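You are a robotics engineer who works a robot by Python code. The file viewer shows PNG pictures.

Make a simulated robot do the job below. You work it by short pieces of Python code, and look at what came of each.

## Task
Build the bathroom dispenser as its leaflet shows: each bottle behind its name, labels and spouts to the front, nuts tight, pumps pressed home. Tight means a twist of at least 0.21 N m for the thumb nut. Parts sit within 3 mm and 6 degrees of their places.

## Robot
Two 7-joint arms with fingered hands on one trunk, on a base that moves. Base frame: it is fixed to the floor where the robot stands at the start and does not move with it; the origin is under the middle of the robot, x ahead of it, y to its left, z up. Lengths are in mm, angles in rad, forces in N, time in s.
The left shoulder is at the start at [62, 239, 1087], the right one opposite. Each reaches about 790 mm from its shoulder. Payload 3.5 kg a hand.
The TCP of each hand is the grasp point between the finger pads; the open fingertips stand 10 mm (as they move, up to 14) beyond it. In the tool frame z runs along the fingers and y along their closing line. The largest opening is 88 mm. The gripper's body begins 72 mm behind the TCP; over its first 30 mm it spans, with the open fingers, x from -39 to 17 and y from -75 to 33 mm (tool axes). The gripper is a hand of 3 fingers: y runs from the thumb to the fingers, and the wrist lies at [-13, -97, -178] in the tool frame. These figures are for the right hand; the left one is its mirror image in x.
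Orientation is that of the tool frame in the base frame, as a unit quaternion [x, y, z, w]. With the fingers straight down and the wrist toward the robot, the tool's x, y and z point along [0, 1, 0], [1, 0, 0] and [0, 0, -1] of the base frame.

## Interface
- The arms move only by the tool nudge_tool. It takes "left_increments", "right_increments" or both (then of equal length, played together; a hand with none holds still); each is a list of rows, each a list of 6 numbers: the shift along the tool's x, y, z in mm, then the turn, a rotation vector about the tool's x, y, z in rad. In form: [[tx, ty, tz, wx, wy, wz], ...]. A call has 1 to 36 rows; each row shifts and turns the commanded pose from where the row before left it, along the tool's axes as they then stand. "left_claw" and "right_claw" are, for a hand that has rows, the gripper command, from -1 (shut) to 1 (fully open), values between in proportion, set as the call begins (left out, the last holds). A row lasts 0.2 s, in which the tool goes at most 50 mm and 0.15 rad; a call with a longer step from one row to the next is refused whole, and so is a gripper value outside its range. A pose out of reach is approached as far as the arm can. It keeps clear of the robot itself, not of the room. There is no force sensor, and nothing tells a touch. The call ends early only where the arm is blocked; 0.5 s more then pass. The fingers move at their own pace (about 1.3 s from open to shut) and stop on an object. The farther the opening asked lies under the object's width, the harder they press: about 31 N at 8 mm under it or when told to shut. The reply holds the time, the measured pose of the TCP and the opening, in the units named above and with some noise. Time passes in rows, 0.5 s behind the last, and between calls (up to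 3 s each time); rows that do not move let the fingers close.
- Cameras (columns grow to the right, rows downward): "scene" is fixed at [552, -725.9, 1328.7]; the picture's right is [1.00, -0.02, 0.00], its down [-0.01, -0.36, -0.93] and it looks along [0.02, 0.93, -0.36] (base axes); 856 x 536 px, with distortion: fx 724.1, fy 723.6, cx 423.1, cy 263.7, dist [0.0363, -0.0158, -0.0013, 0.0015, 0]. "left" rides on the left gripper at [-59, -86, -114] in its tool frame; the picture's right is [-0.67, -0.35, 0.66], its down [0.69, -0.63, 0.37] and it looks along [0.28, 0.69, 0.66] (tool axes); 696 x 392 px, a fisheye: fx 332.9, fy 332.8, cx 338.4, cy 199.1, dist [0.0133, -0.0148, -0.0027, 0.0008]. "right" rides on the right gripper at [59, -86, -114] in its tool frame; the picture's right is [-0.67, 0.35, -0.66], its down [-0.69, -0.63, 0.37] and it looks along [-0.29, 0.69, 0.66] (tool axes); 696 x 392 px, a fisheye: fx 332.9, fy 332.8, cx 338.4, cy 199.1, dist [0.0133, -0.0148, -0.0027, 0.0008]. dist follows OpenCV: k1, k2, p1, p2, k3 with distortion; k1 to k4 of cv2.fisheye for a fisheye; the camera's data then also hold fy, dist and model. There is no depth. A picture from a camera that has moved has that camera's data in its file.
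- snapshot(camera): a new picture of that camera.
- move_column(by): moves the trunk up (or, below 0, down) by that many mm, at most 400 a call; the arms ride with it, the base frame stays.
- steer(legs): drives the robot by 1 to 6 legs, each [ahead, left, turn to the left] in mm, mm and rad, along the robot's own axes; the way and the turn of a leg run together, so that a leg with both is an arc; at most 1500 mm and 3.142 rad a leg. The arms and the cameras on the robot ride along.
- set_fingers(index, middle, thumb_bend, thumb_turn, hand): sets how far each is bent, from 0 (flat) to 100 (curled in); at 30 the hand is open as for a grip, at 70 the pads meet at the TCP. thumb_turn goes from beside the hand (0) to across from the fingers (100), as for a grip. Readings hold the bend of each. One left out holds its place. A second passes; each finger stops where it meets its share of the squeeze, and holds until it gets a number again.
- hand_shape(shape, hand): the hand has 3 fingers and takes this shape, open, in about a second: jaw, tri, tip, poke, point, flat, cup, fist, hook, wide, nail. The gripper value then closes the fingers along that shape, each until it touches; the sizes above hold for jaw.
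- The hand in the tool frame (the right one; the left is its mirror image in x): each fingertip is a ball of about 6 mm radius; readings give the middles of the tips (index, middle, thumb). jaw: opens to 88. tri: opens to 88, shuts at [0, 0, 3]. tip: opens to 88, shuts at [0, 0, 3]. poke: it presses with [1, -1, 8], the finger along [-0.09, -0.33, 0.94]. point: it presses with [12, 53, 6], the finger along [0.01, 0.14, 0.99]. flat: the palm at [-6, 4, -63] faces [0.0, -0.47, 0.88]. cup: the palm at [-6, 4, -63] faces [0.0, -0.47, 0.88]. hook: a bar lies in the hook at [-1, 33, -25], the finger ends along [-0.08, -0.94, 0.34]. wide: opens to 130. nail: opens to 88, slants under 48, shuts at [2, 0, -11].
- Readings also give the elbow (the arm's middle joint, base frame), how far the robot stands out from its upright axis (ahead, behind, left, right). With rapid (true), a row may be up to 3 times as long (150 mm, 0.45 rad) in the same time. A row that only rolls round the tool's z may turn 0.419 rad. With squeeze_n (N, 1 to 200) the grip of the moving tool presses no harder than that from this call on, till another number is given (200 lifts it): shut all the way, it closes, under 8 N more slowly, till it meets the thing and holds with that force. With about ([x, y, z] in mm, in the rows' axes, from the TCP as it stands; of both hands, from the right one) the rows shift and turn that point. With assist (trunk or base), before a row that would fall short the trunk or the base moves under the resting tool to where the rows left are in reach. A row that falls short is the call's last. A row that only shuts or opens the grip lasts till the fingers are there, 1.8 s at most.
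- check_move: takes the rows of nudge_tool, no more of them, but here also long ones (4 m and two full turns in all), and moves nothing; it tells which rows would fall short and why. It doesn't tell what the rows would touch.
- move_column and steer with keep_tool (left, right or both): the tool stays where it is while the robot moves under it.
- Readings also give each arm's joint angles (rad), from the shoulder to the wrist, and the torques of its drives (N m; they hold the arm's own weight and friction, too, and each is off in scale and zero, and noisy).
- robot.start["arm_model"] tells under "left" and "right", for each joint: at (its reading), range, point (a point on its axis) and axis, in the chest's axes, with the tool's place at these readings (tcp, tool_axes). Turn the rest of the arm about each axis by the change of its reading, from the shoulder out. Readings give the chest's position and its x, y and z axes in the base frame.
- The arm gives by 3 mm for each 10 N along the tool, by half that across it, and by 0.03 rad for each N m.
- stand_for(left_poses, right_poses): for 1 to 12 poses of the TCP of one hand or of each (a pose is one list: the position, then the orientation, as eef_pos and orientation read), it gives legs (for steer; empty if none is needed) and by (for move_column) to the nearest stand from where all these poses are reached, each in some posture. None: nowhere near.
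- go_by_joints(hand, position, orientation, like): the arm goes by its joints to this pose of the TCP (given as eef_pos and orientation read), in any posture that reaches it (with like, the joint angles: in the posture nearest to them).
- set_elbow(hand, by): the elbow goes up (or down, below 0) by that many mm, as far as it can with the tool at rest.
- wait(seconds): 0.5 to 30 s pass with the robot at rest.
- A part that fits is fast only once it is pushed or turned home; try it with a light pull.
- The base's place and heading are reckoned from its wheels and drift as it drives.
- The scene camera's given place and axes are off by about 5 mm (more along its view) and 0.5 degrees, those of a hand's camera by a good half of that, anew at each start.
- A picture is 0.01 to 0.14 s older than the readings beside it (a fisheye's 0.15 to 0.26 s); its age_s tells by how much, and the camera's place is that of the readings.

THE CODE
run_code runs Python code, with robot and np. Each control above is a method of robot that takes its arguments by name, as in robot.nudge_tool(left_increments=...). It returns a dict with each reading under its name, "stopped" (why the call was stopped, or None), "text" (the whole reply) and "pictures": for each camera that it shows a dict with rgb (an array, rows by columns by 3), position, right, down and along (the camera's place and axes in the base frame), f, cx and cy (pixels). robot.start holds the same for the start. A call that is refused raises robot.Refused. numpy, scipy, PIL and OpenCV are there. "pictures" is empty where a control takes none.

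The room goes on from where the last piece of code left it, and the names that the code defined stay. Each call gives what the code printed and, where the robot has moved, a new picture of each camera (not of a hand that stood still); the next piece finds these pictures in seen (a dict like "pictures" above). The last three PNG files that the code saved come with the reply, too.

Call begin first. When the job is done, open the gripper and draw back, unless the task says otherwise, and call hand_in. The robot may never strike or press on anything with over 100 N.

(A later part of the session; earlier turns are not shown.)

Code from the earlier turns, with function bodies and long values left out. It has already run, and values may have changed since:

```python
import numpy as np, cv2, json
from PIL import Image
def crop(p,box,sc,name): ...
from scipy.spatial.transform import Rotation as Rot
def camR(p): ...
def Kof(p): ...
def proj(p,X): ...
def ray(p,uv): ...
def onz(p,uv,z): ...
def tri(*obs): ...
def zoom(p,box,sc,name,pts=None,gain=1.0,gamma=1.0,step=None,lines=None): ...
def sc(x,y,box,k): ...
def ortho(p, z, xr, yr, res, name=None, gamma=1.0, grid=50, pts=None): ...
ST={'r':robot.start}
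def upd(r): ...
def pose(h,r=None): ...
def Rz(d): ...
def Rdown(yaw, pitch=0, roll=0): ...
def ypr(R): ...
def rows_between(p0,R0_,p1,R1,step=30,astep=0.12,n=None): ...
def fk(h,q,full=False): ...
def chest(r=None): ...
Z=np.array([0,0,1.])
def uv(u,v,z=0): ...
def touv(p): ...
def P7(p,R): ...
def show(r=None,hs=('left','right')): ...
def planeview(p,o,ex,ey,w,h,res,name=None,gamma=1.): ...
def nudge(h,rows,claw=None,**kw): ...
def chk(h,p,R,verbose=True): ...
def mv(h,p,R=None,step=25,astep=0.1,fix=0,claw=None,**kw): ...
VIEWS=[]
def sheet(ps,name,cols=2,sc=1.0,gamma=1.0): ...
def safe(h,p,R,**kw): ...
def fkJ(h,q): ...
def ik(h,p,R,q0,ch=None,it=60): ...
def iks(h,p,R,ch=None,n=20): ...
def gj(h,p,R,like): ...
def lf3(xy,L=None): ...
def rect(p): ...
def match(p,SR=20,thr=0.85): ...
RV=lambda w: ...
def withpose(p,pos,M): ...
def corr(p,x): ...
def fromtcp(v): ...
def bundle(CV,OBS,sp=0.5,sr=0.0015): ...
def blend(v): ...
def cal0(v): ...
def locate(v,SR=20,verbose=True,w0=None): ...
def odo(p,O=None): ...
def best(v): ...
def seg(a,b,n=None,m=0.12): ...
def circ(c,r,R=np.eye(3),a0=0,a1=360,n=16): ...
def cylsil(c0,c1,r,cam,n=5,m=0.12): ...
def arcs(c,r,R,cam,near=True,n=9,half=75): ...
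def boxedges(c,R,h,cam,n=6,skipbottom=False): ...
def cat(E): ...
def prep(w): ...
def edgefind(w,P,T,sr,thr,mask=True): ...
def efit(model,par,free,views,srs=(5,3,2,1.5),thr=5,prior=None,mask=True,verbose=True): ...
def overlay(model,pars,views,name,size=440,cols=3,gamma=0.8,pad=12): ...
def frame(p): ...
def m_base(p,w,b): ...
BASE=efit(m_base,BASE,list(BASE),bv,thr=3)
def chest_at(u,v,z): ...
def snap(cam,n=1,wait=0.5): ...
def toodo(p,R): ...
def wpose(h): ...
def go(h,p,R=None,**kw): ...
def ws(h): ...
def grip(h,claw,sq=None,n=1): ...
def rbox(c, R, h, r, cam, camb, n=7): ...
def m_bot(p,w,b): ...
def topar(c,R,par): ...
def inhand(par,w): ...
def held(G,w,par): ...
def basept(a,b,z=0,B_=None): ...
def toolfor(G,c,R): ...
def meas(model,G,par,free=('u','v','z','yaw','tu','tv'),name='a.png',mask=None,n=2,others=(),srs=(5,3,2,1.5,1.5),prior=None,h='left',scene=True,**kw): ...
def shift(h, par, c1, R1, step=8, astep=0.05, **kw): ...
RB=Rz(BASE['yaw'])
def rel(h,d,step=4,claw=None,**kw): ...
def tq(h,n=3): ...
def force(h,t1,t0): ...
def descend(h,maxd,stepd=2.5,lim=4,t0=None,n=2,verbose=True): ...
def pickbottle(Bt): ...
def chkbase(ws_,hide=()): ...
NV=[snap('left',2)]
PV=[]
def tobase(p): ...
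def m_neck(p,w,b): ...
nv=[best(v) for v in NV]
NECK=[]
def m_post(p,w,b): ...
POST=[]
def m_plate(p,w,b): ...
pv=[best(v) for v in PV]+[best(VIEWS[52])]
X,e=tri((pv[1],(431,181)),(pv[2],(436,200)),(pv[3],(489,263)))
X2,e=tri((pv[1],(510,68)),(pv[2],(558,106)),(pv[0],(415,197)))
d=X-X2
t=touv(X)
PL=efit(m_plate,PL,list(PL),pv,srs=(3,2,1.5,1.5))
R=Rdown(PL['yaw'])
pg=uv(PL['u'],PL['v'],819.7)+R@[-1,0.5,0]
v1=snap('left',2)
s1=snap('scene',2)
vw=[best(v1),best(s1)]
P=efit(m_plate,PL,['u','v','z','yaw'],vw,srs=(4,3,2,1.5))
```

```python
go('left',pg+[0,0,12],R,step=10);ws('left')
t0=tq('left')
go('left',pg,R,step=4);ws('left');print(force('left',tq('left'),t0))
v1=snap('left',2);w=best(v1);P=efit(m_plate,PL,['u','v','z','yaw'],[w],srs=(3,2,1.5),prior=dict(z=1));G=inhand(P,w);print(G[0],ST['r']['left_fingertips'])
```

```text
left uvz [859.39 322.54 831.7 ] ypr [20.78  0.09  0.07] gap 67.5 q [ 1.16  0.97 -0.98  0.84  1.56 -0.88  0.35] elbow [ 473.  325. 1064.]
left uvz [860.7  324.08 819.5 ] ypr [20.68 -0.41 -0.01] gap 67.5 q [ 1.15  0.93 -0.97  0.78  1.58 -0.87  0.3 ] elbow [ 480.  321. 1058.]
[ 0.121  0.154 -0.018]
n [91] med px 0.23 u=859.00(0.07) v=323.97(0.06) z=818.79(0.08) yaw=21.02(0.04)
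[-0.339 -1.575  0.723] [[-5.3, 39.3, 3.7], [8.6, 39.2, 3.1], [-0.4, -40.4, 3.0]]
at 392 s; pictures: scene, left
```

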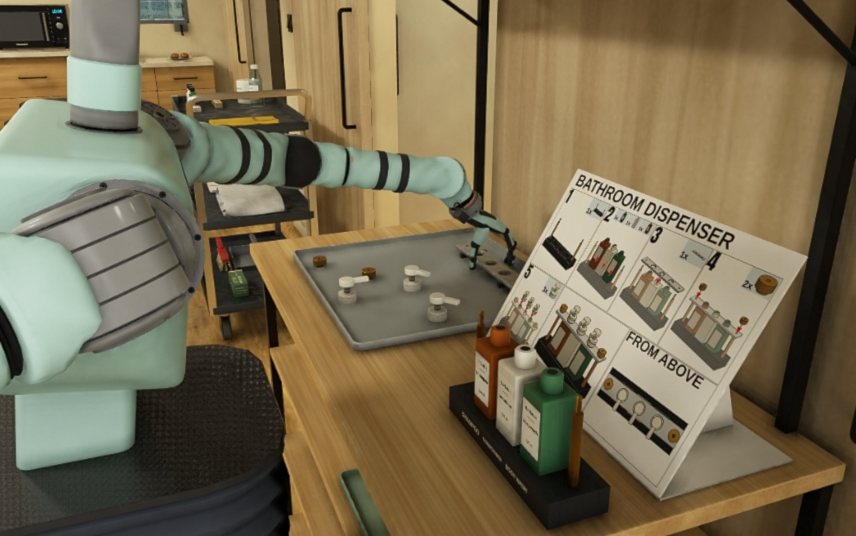

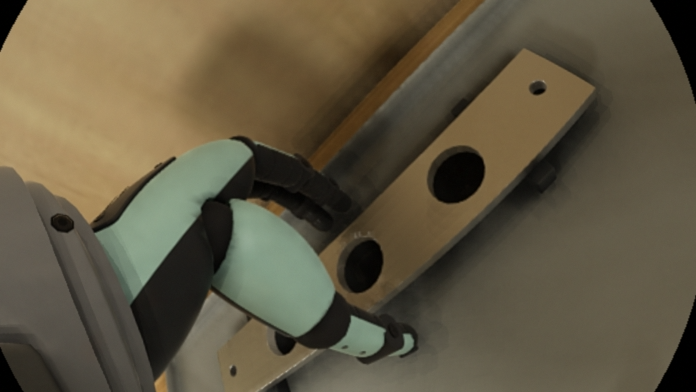

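```python
t0=tq('left');grip('left',-1,15);print(force('left',tq('left'),t0),ST['r']['left_finger_gap'],ST['r']['left_fingertips'])
v2=snap('left',1)
rel('left',[0,0,20],step=4);print(force('left',tq('left'),t0),ST['r']['left_finger_gap'],ST['r']['left_fingertips'])
P,G,vw=meas(m_plate,G,PL,srs=(8,6,4,3,2,1.5),prior=dict(u=5,v=5,z=2,yaw=4,tu=4,tv=4));print(G)
```

```text
gap 37.4 bend [55.0, 55.0, 51.0, 100.0] tips [[-5.1, 22.4, 3.4], [8.4, 23.4, 3.1], [0.6, -27.3, 1.8]]
[-0.098 -0.13  -0.692] 36.0 [[-5.2, 22.0, 2.8], [9.8, 22.5, 2.8], [0.6, -27.3, 1.8]]
[-0.102 -0.024 -1.175] 36.0 [[-5.2, 22.0, 2.8], [9.8, 22.5, 2.8], [0.6, -27.3, 1.8]]
loc n [0, 0] true-read [0. 0. 0.]
n [83, 116] med px 0.25 u=856.95(0.06) v=323.27(0.08) z=839.13(0.08) yaw=20.93(0.05) tu=-0.86(0.16) tv=0.42(0.06)
pred {'u': np.float64(858.14), 'v': np.float64(322.48), 'z': np.float64(838.69), 'yaw': np.float64(21.02), 'tu': np.float64(-0.0), 'tv': np.float64(0.0)}
(array([ 0.465, -2.753,  0.289]), array([[ 0.001,  1.   ,  0.005],
       [ 1.   , -0.001, -0.023],
       [-0.023,  0.005, -1.   ]]))
at 402 s; pictures: scene, left, a.png
```

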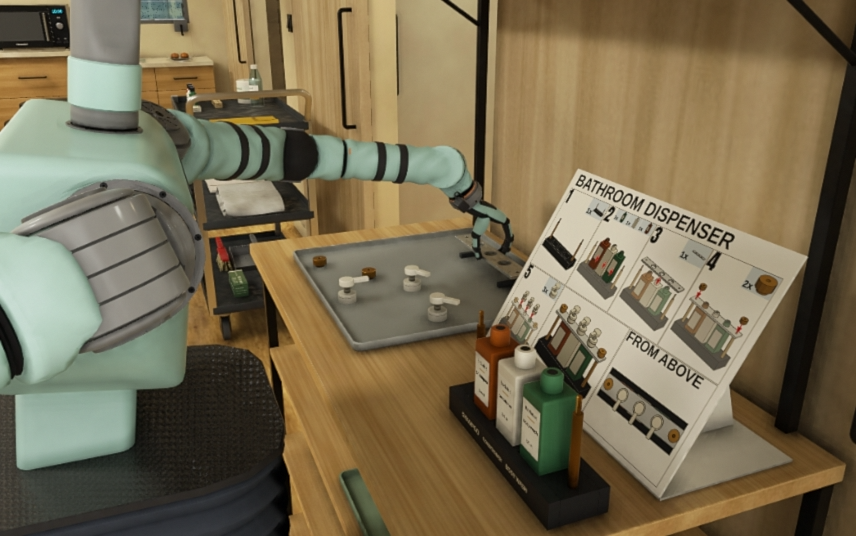

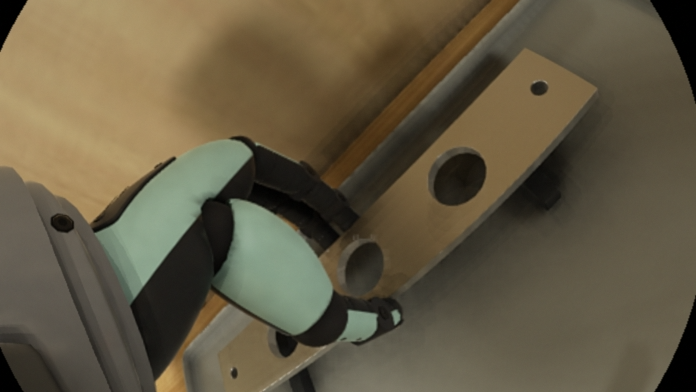

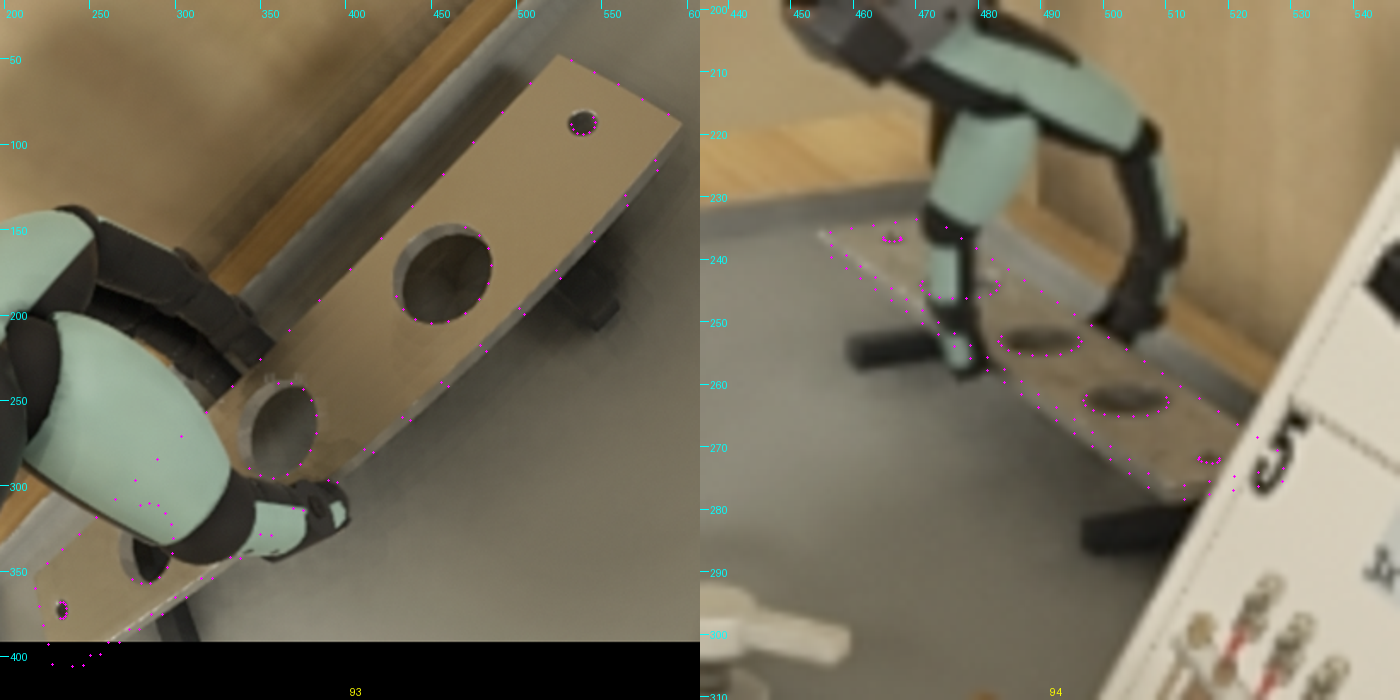

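```python
R=Rdown(21)
go('left',uv(850,324,900),R,step=12)
go('left',uv(650,300,990),R,step=15)
print(ST['r']['left_finger_gap'])
go('left',*toolfor(G,basept(0,0,188),RB),step=18)
go('left',*toolfor(G,basept(0,0,162),RB),step=8)
P,G,vw=meas(m_plate,G,PL,srs=(6,4,3,2,1.5),prior=dict(u=5,v=5,z=2,yaw=4,tu=4,tv=4));print(G);ws('left')
```

```text
36.0
loc n [82, 0] true-read [-0.59  0.17  0.44]
n [85, 117] med px 0.25 u=629.99(0.06) v=-230.20(0.06) z=963.82(0.07) yaw=21.46(0.04) tu=0.50(0.18) tv=0.23(0.04)
pred {'u': np.float64(629.31), 'v': np.float64(-230.22), 'z': np.float64(964.52), 'yaw': np.float64(21.54), 'tu': np.float64(0.21), 'tv': np.float64(0.13)}
(array([ 0.468, -2.05 ,  0.971]), array([[-0.   ,  1.   ,  0.006],
       [ 1.   ,  0.001, -0.018],
       [-0.018,  0.006, -1.   ]]))
left uvz [ 632.67 -230.79  964.3 ] ypr [21.6  -1.37  0.18] gap 36.0 q [ 1.8   0.23 -1.32  1.58  1.65 -1.98  2.38] elbow [ 547.   69. 1157.]
at 418 s; pictures: scene, left, a.png
```

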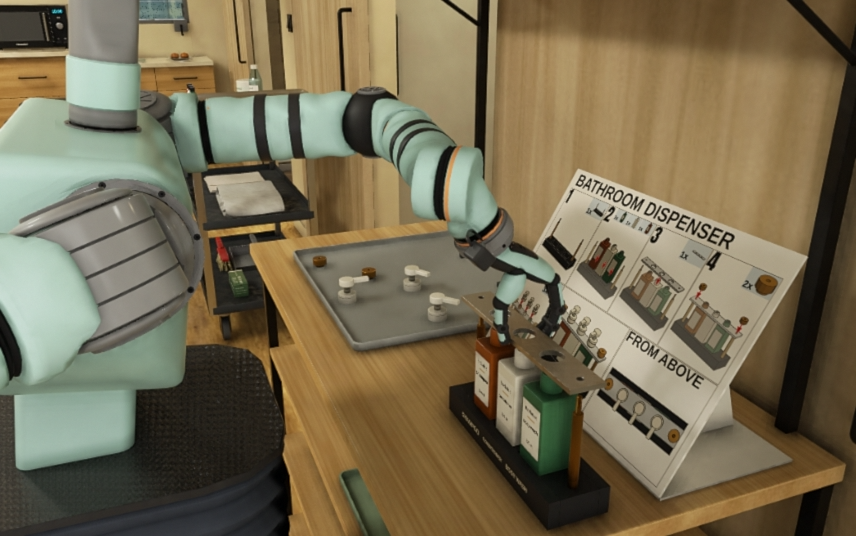

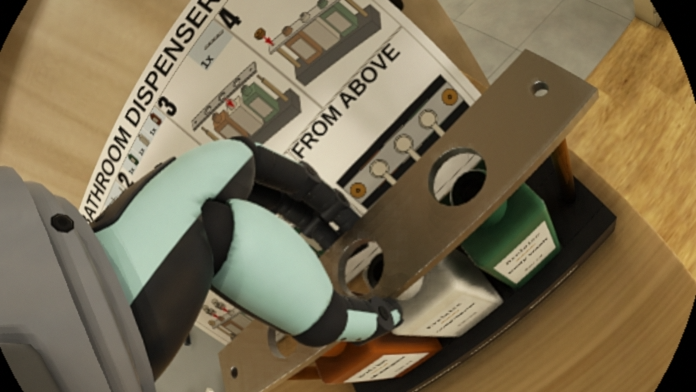

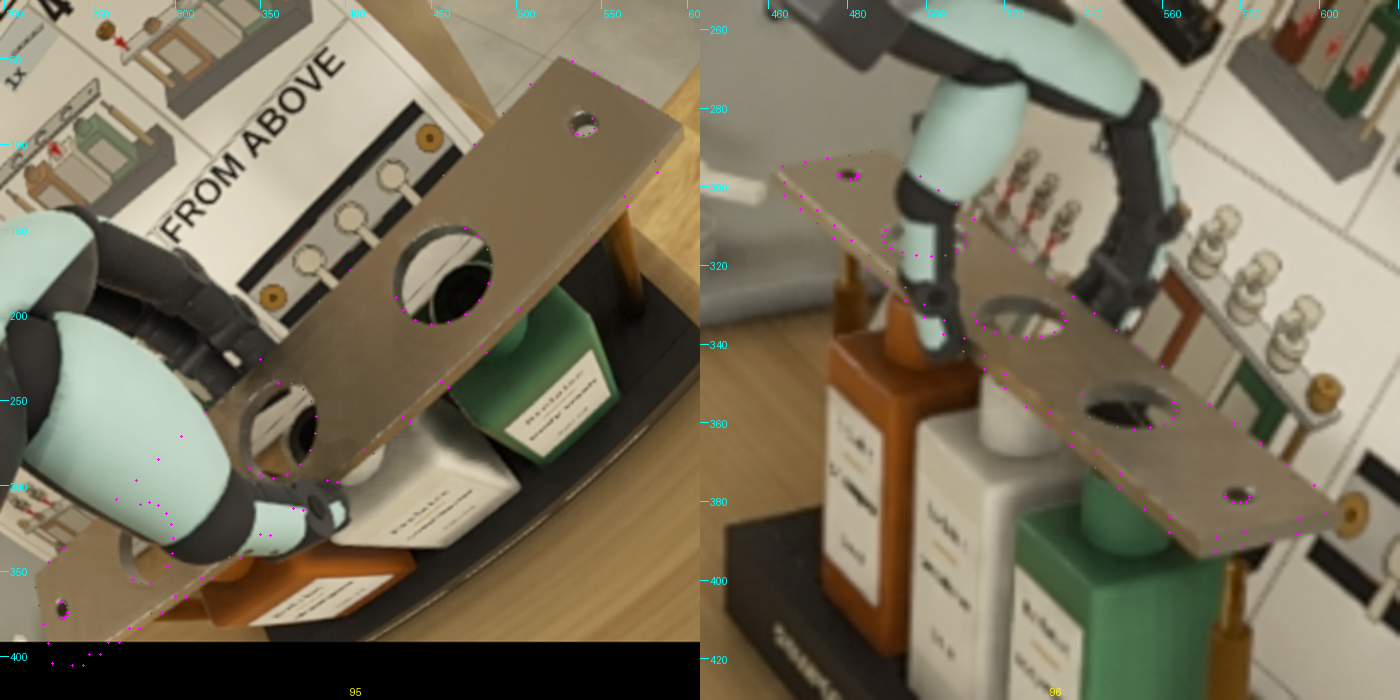

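```python
P2=efit(m_plate,P,['u','v','z','yaw','tu','tv','W','L','rn','rp','T'],vw,srs=(2,1.5,1.5))
PL.update({k:P2[k] for k in['W','L','rn','rp','T']});G=inhand(P2,vw[0]);P=P2
CP=(frame(POST[0])[0]+frame(POST[1])[0])/2;CP[2]=0;RP=Rz(21.35);print(touv(CP))
def holes(P):
    c,R=frame(P)
    for k,Q in zip((1,-1),POST): print(' post',k,touv(c+R@[0,110*k,-P['T']]-frame(Q)[0]).round(2),end='')
    print()
for i in range(3):
    shift('left',P,CP+Z*951.5,RP)
    P,G,vw=meas(m_plate,G,PL,srs=(3,2,1.5),n=2);holes(P)
```

```text
n [87, 116] med px 0.21 u=630.07(0.07) v=-230.27(0.07) z=963.98(0.08) yaw=21.50(0.04) tu=1.80(0.32) tv=0.20(0.04) W=42.92(0.19) L=249.83(0.25) rn=13.08(0.07) rp=3.58(0.09) T=4.76(0.12)
[ 631.156 -231.137    0.   ]
asked [  1.07  -0.88 -12.4 ] got [  1.66  -1.88 -12.6 ]
loc n [80, 0] true-read [-0.91  0.68  1.2 ]
n [87, 108] med px 0.25 u=631.17(0.06) v=-231.40(0.06) z=952.31(0.07) yaw=21.02(0.04) tu=0.52(0.18) tv=-0.33(0.04)
pred {'u': np.float64(631.34), 'v': np.float64(-231.58), 'z': np.float64(952.34), 'yaw': np.float64(20.93), 'tu': np.float64(0.14), 'tv': np.float64(-0.27)}
 post 1 [ 0.55 -0.17  3.88] post -1 [-0.6  -0.31  1.99]
asked [-0.01  0.28 -0.78] got [ 1.19  0.63 -0.8 ]
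loc n [80, 0] true-read [-1.32  0.35  0.67]
n [86, 109] med px 0.27 u=631.10(0.06) v=-231.46(0.06) z=951.26(0.07) yaw=21.36(0.04) tu=-0.68(0.24) tv=-0.11(0.04)
pred {'u': np.float64(632.09), 'v': np.float64(-231.05), 'z': np.float64(950.9), 'yaw': np.float64(21.38), 'tu': np.float64(-0.15), 'tv': np.float64(-0.17)}
 post 1 [-0.08 -0.26  2.34] post -1 [ 0.07 -0.38  1.42]
asked [0.06 0.33 0.19] got [-1.42  0.2  -0.1 ]
loc n [86, 0] true-read [-0.74 -0.16  1.04]
n [86, 110] med px 0.27 u=630.52(0.06) v=-231.03(0.06) z=951.03(0.07) yaw=21.40(0.04) tu=1.25(0.17) tv=-1.25(0.04)
pred {'u': np.float64(630.21), 'v': np.float64(-231.88), 'z': np.float64(951.66), 'yaw': np.float64(21.39), 'tu': np.float64(-0.03), 'tv': np.float64(0.1)}
 post 1 [-0.87  0.24  4.39] post -1 [-0.61  0.18 -1.08]
at 426 s; pictures: scene, left, a.png
```

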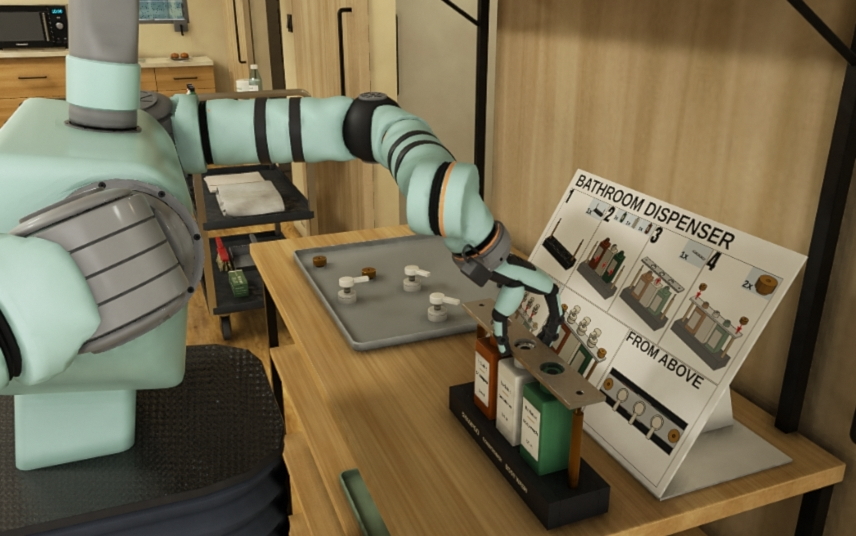

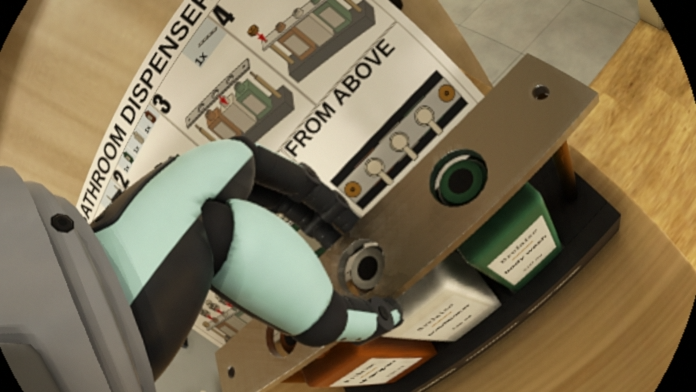

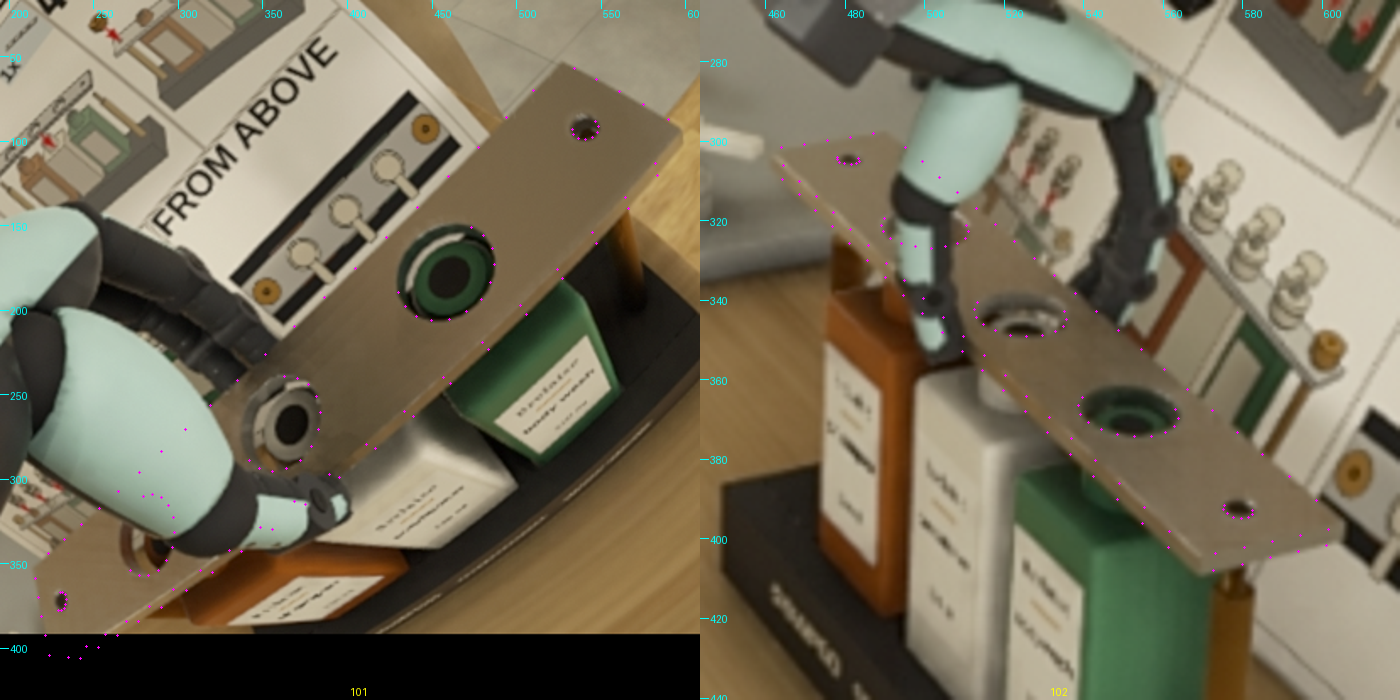

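```python
t0=tq('left');print(ST['r']['left_finger_gap'],ST['r']['left_fingertips'])
rel('left',uv(0.6,-0.1,-2),step=0.7);print(force('left',tq('left'),t0))
P,G,vw=meas(m_plate,G,PL,srs=(4,3,2,1.5),n=2);holes(P)
```

```text
35.1 [[-5.2, 22.0, 2.8], [8.6, 22.7, 3.0], [0.6, -27.3, 1.8]]
[-0.006 -0.054 -0.129]
loc n [87, 0] true-read [-0.59 -0.08  0.45]
n [88, 116] med px 0.25 u=631.69(0.06) v=-230.59(0.05) z=948.66(0.08) yaw=21.43(0.04) tu=1.08(0.17) tv=-1.21(0.05)
pred {'u': np.float64(631.21), 'v': np.float64(-229.76), 'z': np.float64(948.14), 'yaw': np.float64(21.43), 'tu': np.float64(1.3), 'tv': np.float64(-1.23)}
 post 1 [0.26 0.68 1.94] post -1 [ 0.63  0.62 -3.36]
at 432 s; pictures: scene, a.png
```

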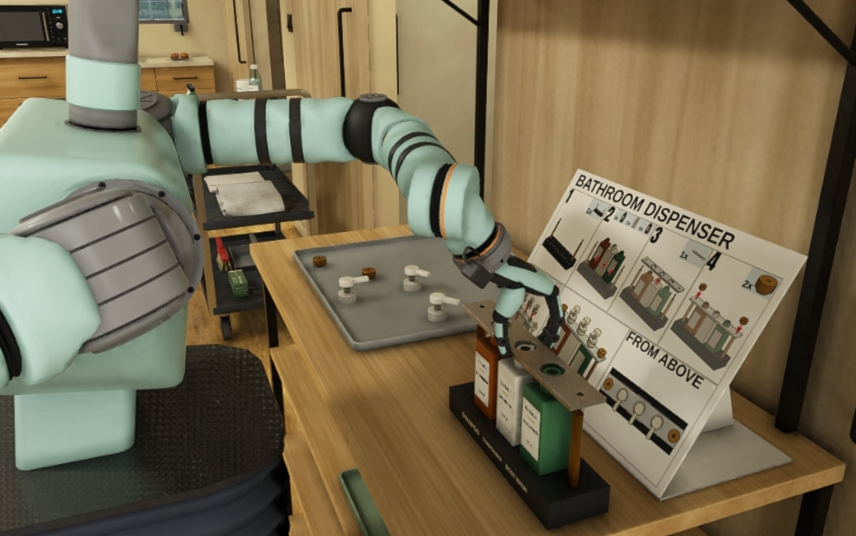

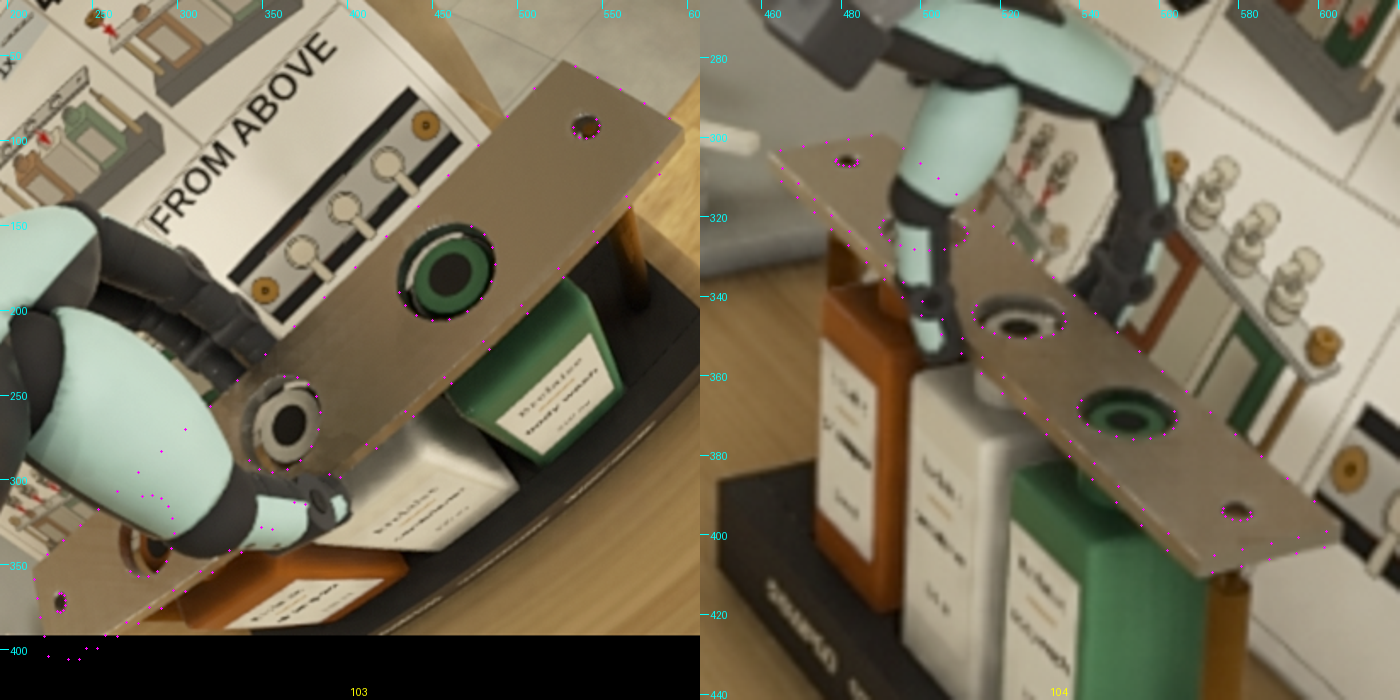

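```python
c,R=frame(P)
shift('left',P,CP+Z*946+uv(0,0.2,0),RP@Rot.from_euler('y',0.8,degrees=True).as_matrix(),step=0.6);print(force('left',tq('left'),t0))
P,G,vw=meas(m_plate,G,PL,srs=(4,3,2,1.5),n=2);holes(P)
```

```text
asked [-0.54 -0.35 -2.65] got [-0.87 -1.81 -2.7 ]
[ 0.076  0.124 -0.163]
loc n [87, 0] true-read [-0.79  0.23  0.9 ]
n [86, 112] med px 0.21 u=631.67(0.06) v=-231.52(0.05) z=946.12(0.07) yaw=21.49(0.04) tu=1.07(0.21) tv=0.06(0.04)
pred {'u': np.float64(631.09), 'v': np.float64(-231.96), 'z': np.float64(946.4), 'yaw': np.float64(21.44), 'tu': np.float64(0.73), 'tv': np.float64(0.31)}
 post 1 [ 0.09 -0.34 -3.04] post -1 [ 0.75 -0.44 -3.48]
at 437 s; pictures: scene, a.png
```

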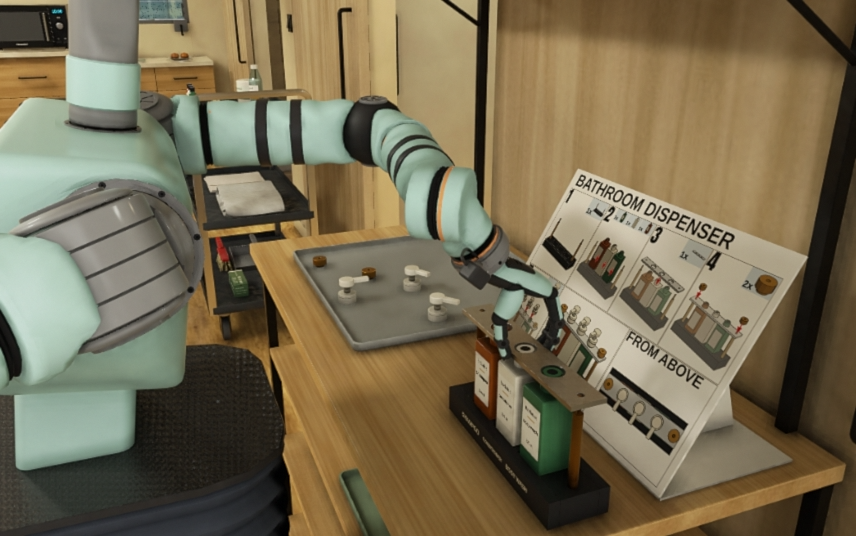

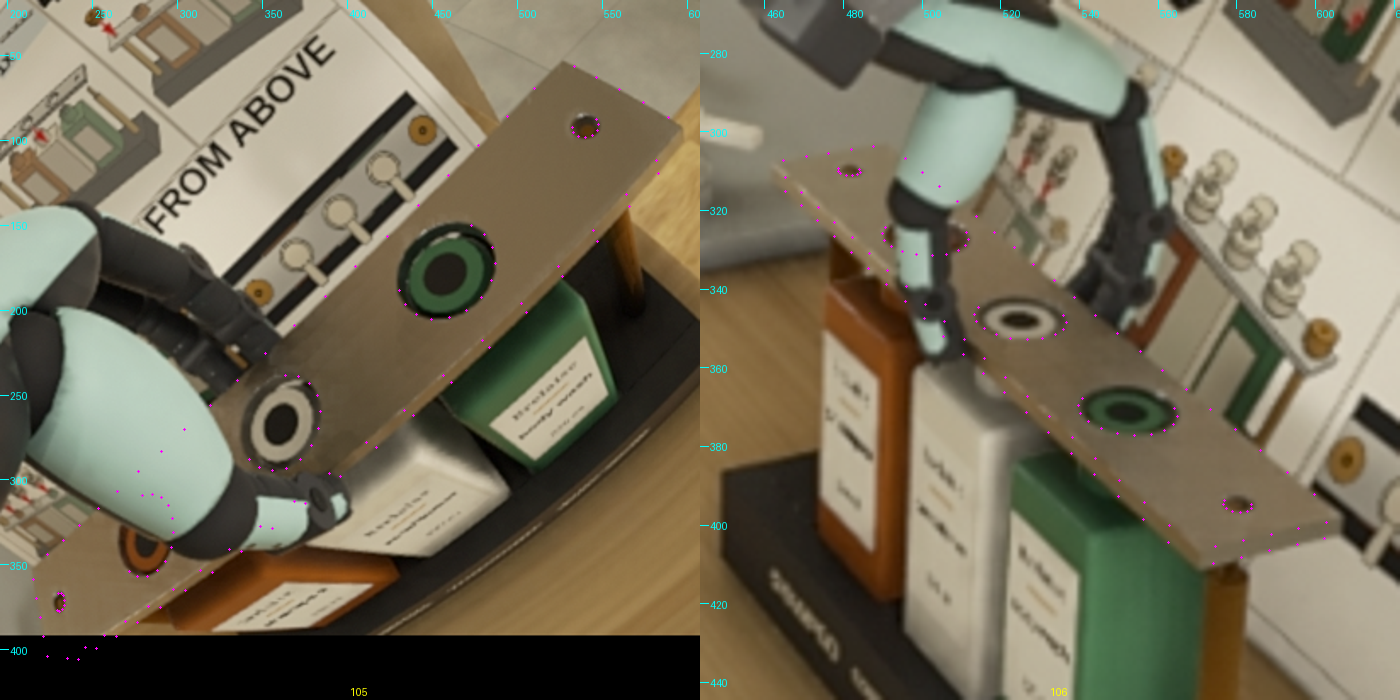

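```python
rel('left',uv(-0.3,0.2,-3),step=1)
F=descend('left',14,stepd=2,lim=2.5,t0=t0)
P,G,vw=meas(m_plate,G,PL,srs=(4,3,2,1.5),n=2);holes(P)
```

```text
cmd 2 uvz [ 633.5 -231.4  940.8] F [ 0.2  0.2 -0.3] gap 33.8
cmd 4 uvz [ 633.7 -232.2  939.3] F [ 0.2  0.5 -0.2] gap 33.8
cmd 6 uvz [ 634.3 -232.5  938. ] F [ 0.1  0.9 -0.2] gap 33.8
cmd 8 uvz [ 634.6 -231.3  935.2] F [ 0.2  0.  -0.2] gap 33.8
cmd 10 uvz [ 634.9 -231.9  933.8] F [ 0.3  0.1 -0.3] gap 33.8
cmd 12 uvz [ 633.8 -231.5  931.7] F [ 0.3  0.2 -0.1] gap 33.8
cmd 14 uvz [ 635.1 -230.7  931.2] F [ 0.5 -0.8  2.7] gap 33.8
loc n [85, 0] true-read [-1.75 -0.71  1.  ]
n [77, 111] med px 0.27 u=631.18(0.06) v=-231.71(0.07) z=931.37(0.08) yaw=21.09(0.04) tu=1.31(0.18) tv=0.03(0.04)
pred {'u': np.float64(631.6), 'v': np.float64(-230.88), 'z': np.float64(931.32), 'yaw': np.float64(21.46), 'tu': np.float64(1.06), 'tv': np.float64(0.05)}
 post 1 [  0.35  -0.51 -17.73] post -1 [ -0.52  -0.64 -18.28]
at 451 s; pictures: scene, left, a.png
```

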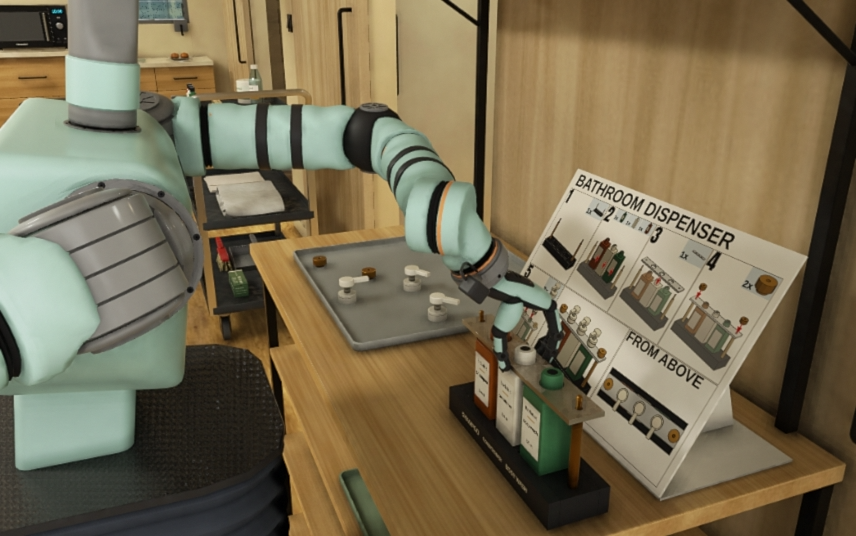

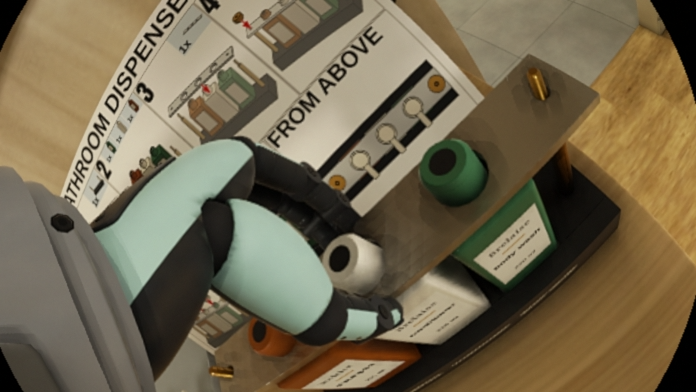

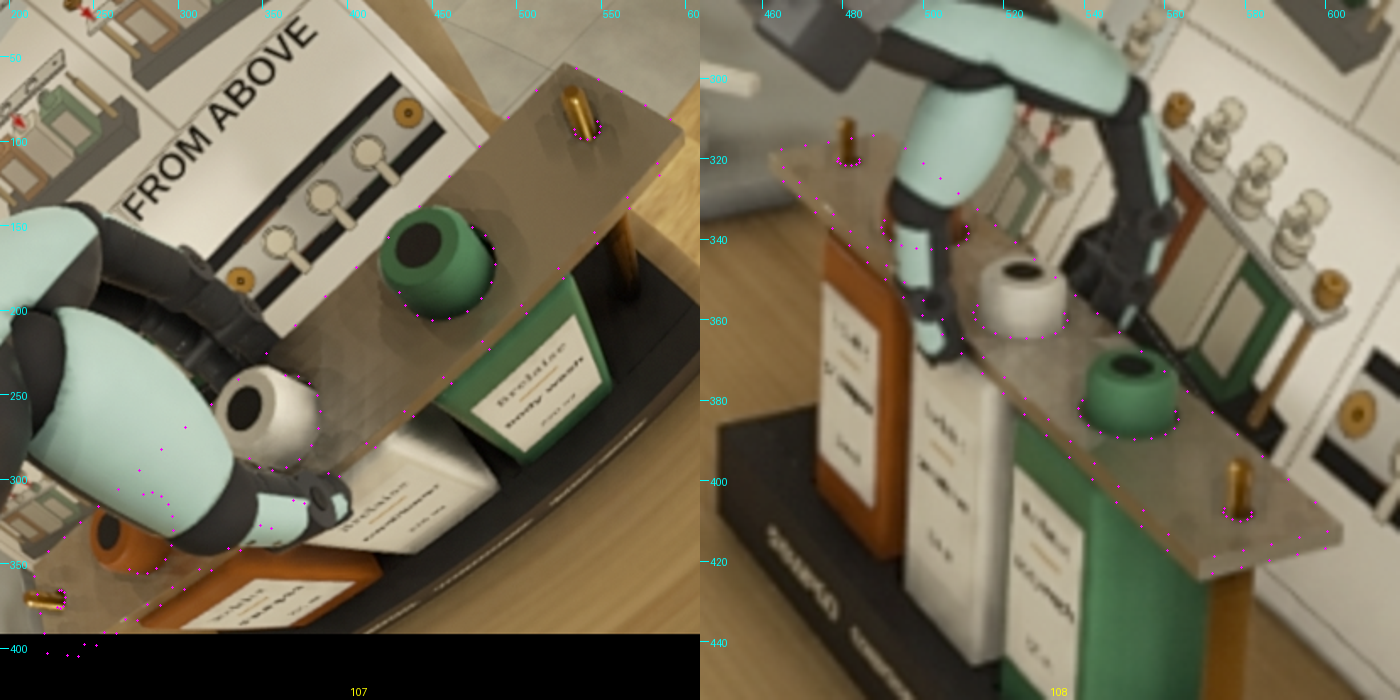

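```python
grip('left',0.5,n=3);rel('left',[0,0,55],step=10);grip('left',1,200)
va=snap('left',2);go('left',uv(620,-150,990),Rdown(15));vb=snap('left',2);sa=snap('scene',3)
vw=[best(va),best(vb),best(sa)]
PLS=efit(m_plate,P,['u','v','z','yaw','tu','tv'],vw,srs=(3,2,1.5));holes(PLS);overlay(m_plate,PLS,vw,'a.png',size=480)
go('left',uv(620,150,1000),Rdown(20),step=30)
NV=[]
for p,R in[(uv(600,400,900),Rdown(20)),(uv(580,440,880),Rdown(20,25)),(uv(540,480,880),Rdown(35,0))]:
    if go('left',p,R): NV.append(snap('left',2))
NV.append(snap('scene',3));ws('left');sheet(NV,'b.png')
```

```text
gap 67.8 bend [40.0, 40.0, 39.0, 99.0] tips [[-5.0, 38.7, 3.9], [8.9, 39.5, 4.0], [0.1, -40.2, 2.8]]
gap 82.4 bend [31.0, 30.0, 33.0, 98.0] tips [[-6.0, 47.3, 2.9], [9.9, 49.9, 3.0], [0.0, -49.5, 0.9]]
n [85, 104, 117] med px 0.34 u=631.20(0.05) v=-231.69(0.07) z=931.25(0.08) yaw=21.17(0.04) tu=2.45(0.18) tv=0.07(0.05)
 post 1 [  0.12  -0.5  -17.88] post -1 [ -0.45  -0.63 -18.36]
left uvz [540.63 479.74 879.3 ] ypr [34.72  0.57 -0.09] gap 82.4 q [-0.31  2.33 -0.61  1.86  1.67  0.23  0.56] elbow [ 306.  378. 1300.]
at 480 s; pictures: scene, left, a.png, b.png
```

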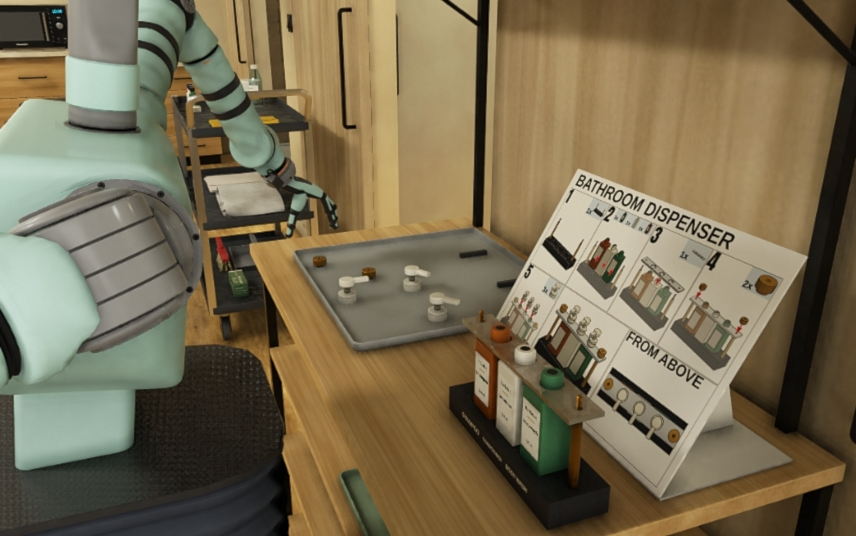

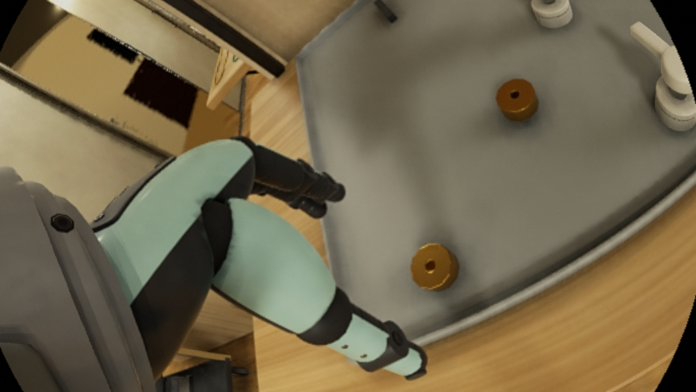

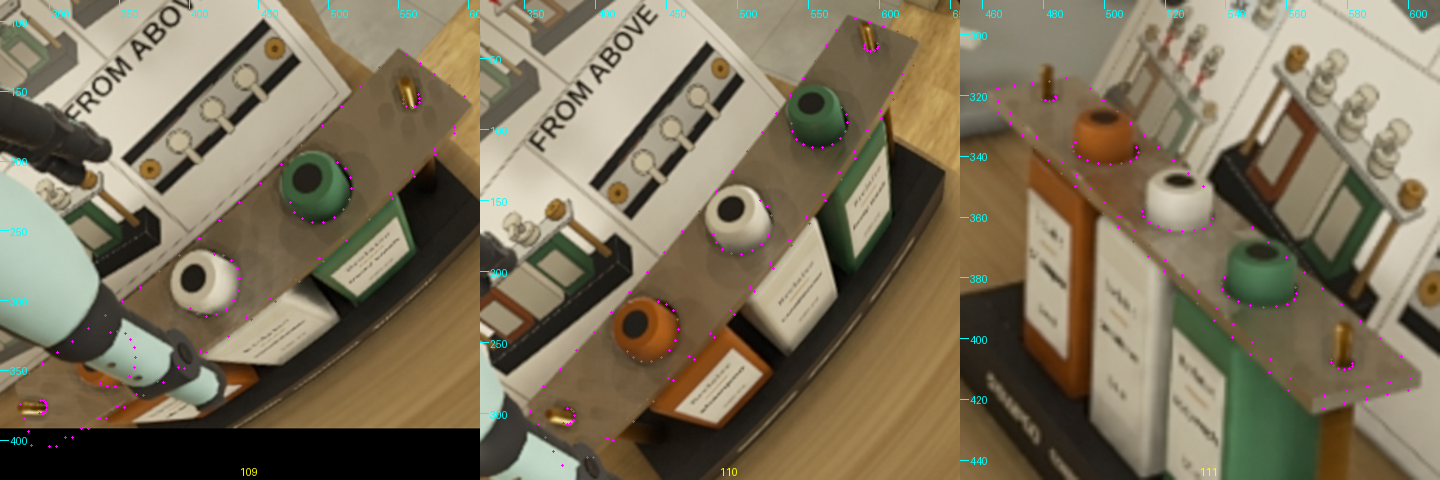

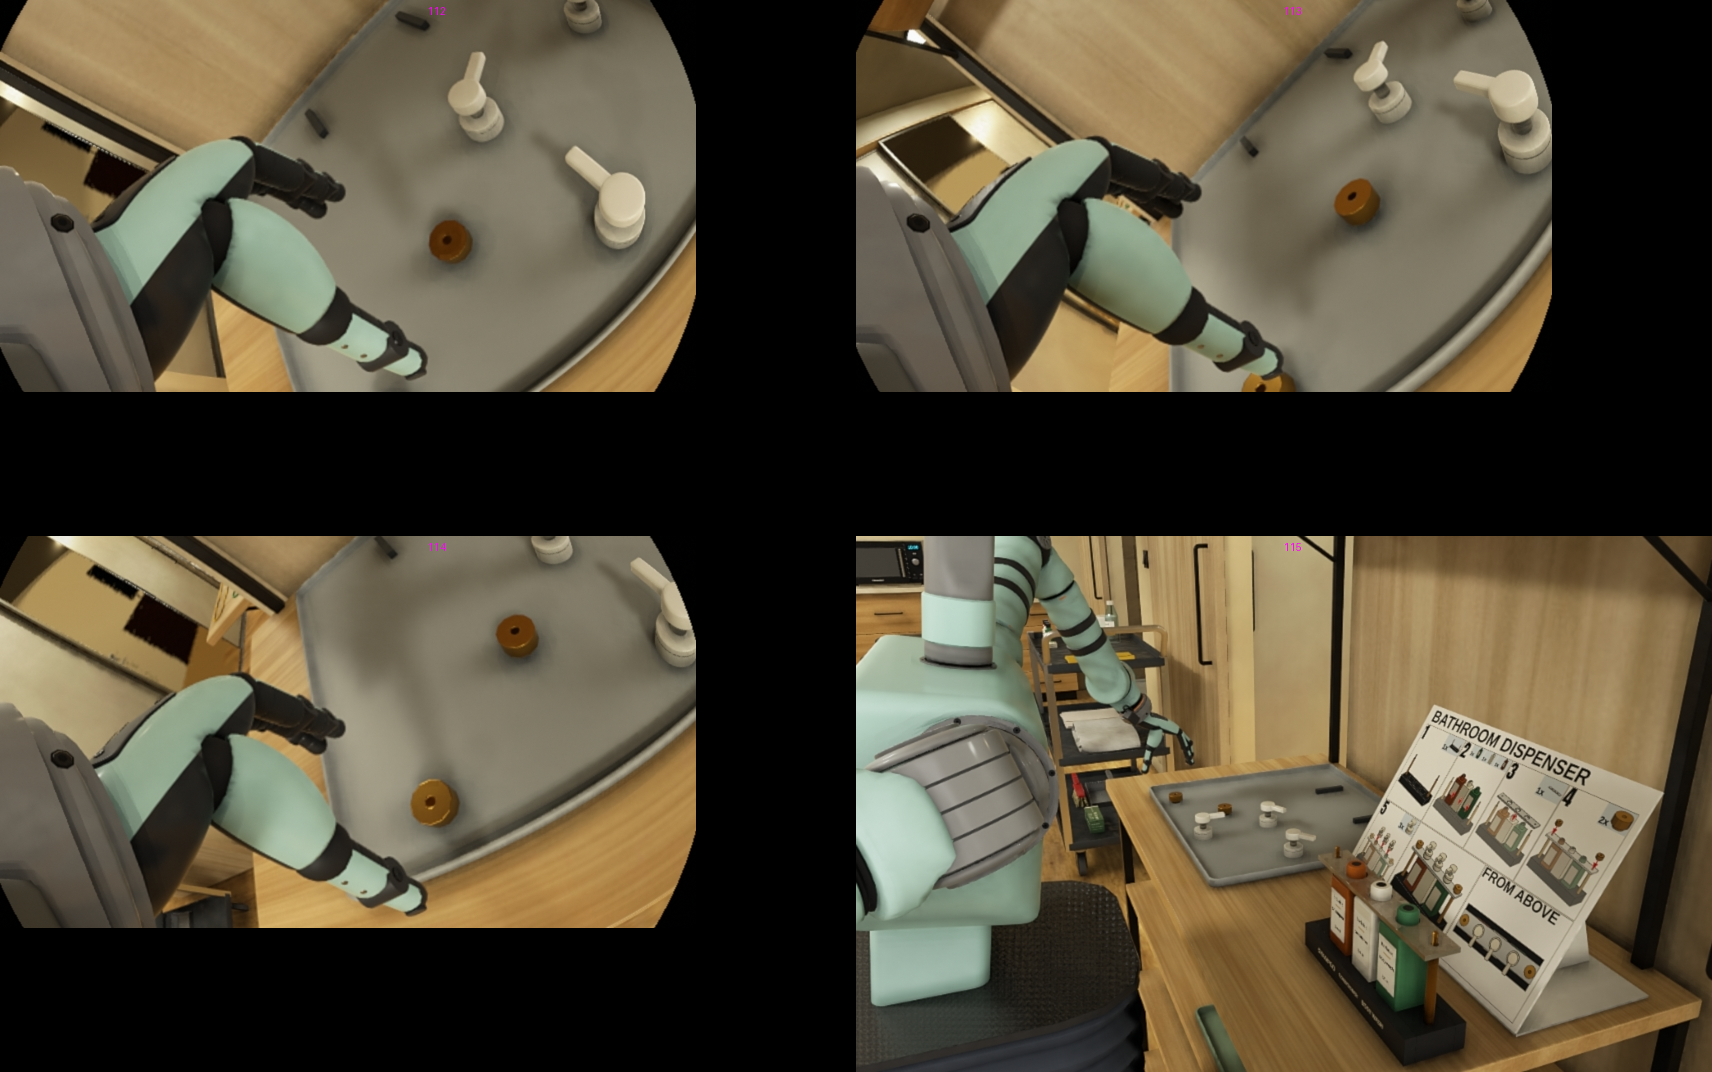

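```python
def m_plate2(p,w,b):
    c,R=frame(p);a,l=p['W']/2,p['L']/2;C=[c+R@x for x in([a,l,0],[a,-l,0],[-a,-l,0],[-a,l,0])];t=R[:,2]*p['T']
    return [seg(C[0],C[1],30,.05),seg(C[3],C[0],8),seg(C[1],C[2],8),seg(C[2]-t,C[3]-t,30,.05),seg(C[2],C[3],30,.05)]
Q=efit(m_plate2,PLS,['u','v','z','yaw','tu','tv'],vw+[best(NV[-1])],srs=(2,1.5,1.5))
nv=[best(v) for v in NV]
def m_nut(p,w,b):
    c,R=frame(p);cam=w['position'];z=R[:,2]   # c: middle of the top face
    E=[arcs(c,p['r']-p['ch'],R,cam,False,9,75),arcs(c,p['rh'],R,cam,True,8,120)]+cylsil(c-z*1.5,c-z*(p['h']-1),p['r'],cam,4)
    if p.get('lowarc',1): E.append(arcs(c-z*p['h'],p['r']-p['ch'],R,cam,True,9,70))
    return E
X1,e=tri((nv[2],(430,266)),(nv[3],(319,257.5)));print(touv(X1),e)
X2,e=tri((nv[2],(515,95)),(nv[0],(447,240)),(nv[1],(496,196)),(nv[3],(368,269)));print(touv(X2),e)
NUT=[]
for X in(X1,X2):
    t=touv(X);P=dict(u=t[0],v=t[1],z=t[2],yaw=0,r=14.5,ch=0.5,rh=3,h=13)
    P=efit(m_nut,P,['u','v','z','r','rh','h'],nv,srs=(4,3,2,1.5));NUT.append(P)
ims=[]
for P,w in[(NUT[0],nv[2]),(NUT[0],nv[3]),(NUT[1],nv[0]),(NUT[1],nv[1]),(NUT[1],nv[2]),(NUT[1],nv[3])]:
    overlay(m_nut,P,[w],'t.png',size=440,cols=1,pad=8);ims.append(Image.open('t.png').copy())
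import os;os.remove('t.png')
sheet(ims,'a.png',cols=3)
```

```text
n [65, 87, 94, 90] med px 0.28 u=631.20(0.07) v=-231.58(0.09) z=931.26(0.10) yaw=21.26(0.04) tu=2.51(0.15) tv=0.06(0.05)
[549.089 469.873 820.894] [0.4, 0.4]
[622.345 372.934 820.591] [0.6, 0.4, 0.6, 0.8]
n [0, 5, 34, 31] med px 0.16 u=549.67(0.15) v=470.10(0.14) z=820.14(0.25) r=13.63(0.09) rh=3.11(0.09) h=13.75(0.42)
n [34, 34, 34, 28] med px 0.27 u=623.46(0.14) v=372.89(0.05) z=819.62(0.16) r=13.64(0.07) rh=2.84(0.08) h=12.76(0.22)
at 480 s; pictures: a.png
```

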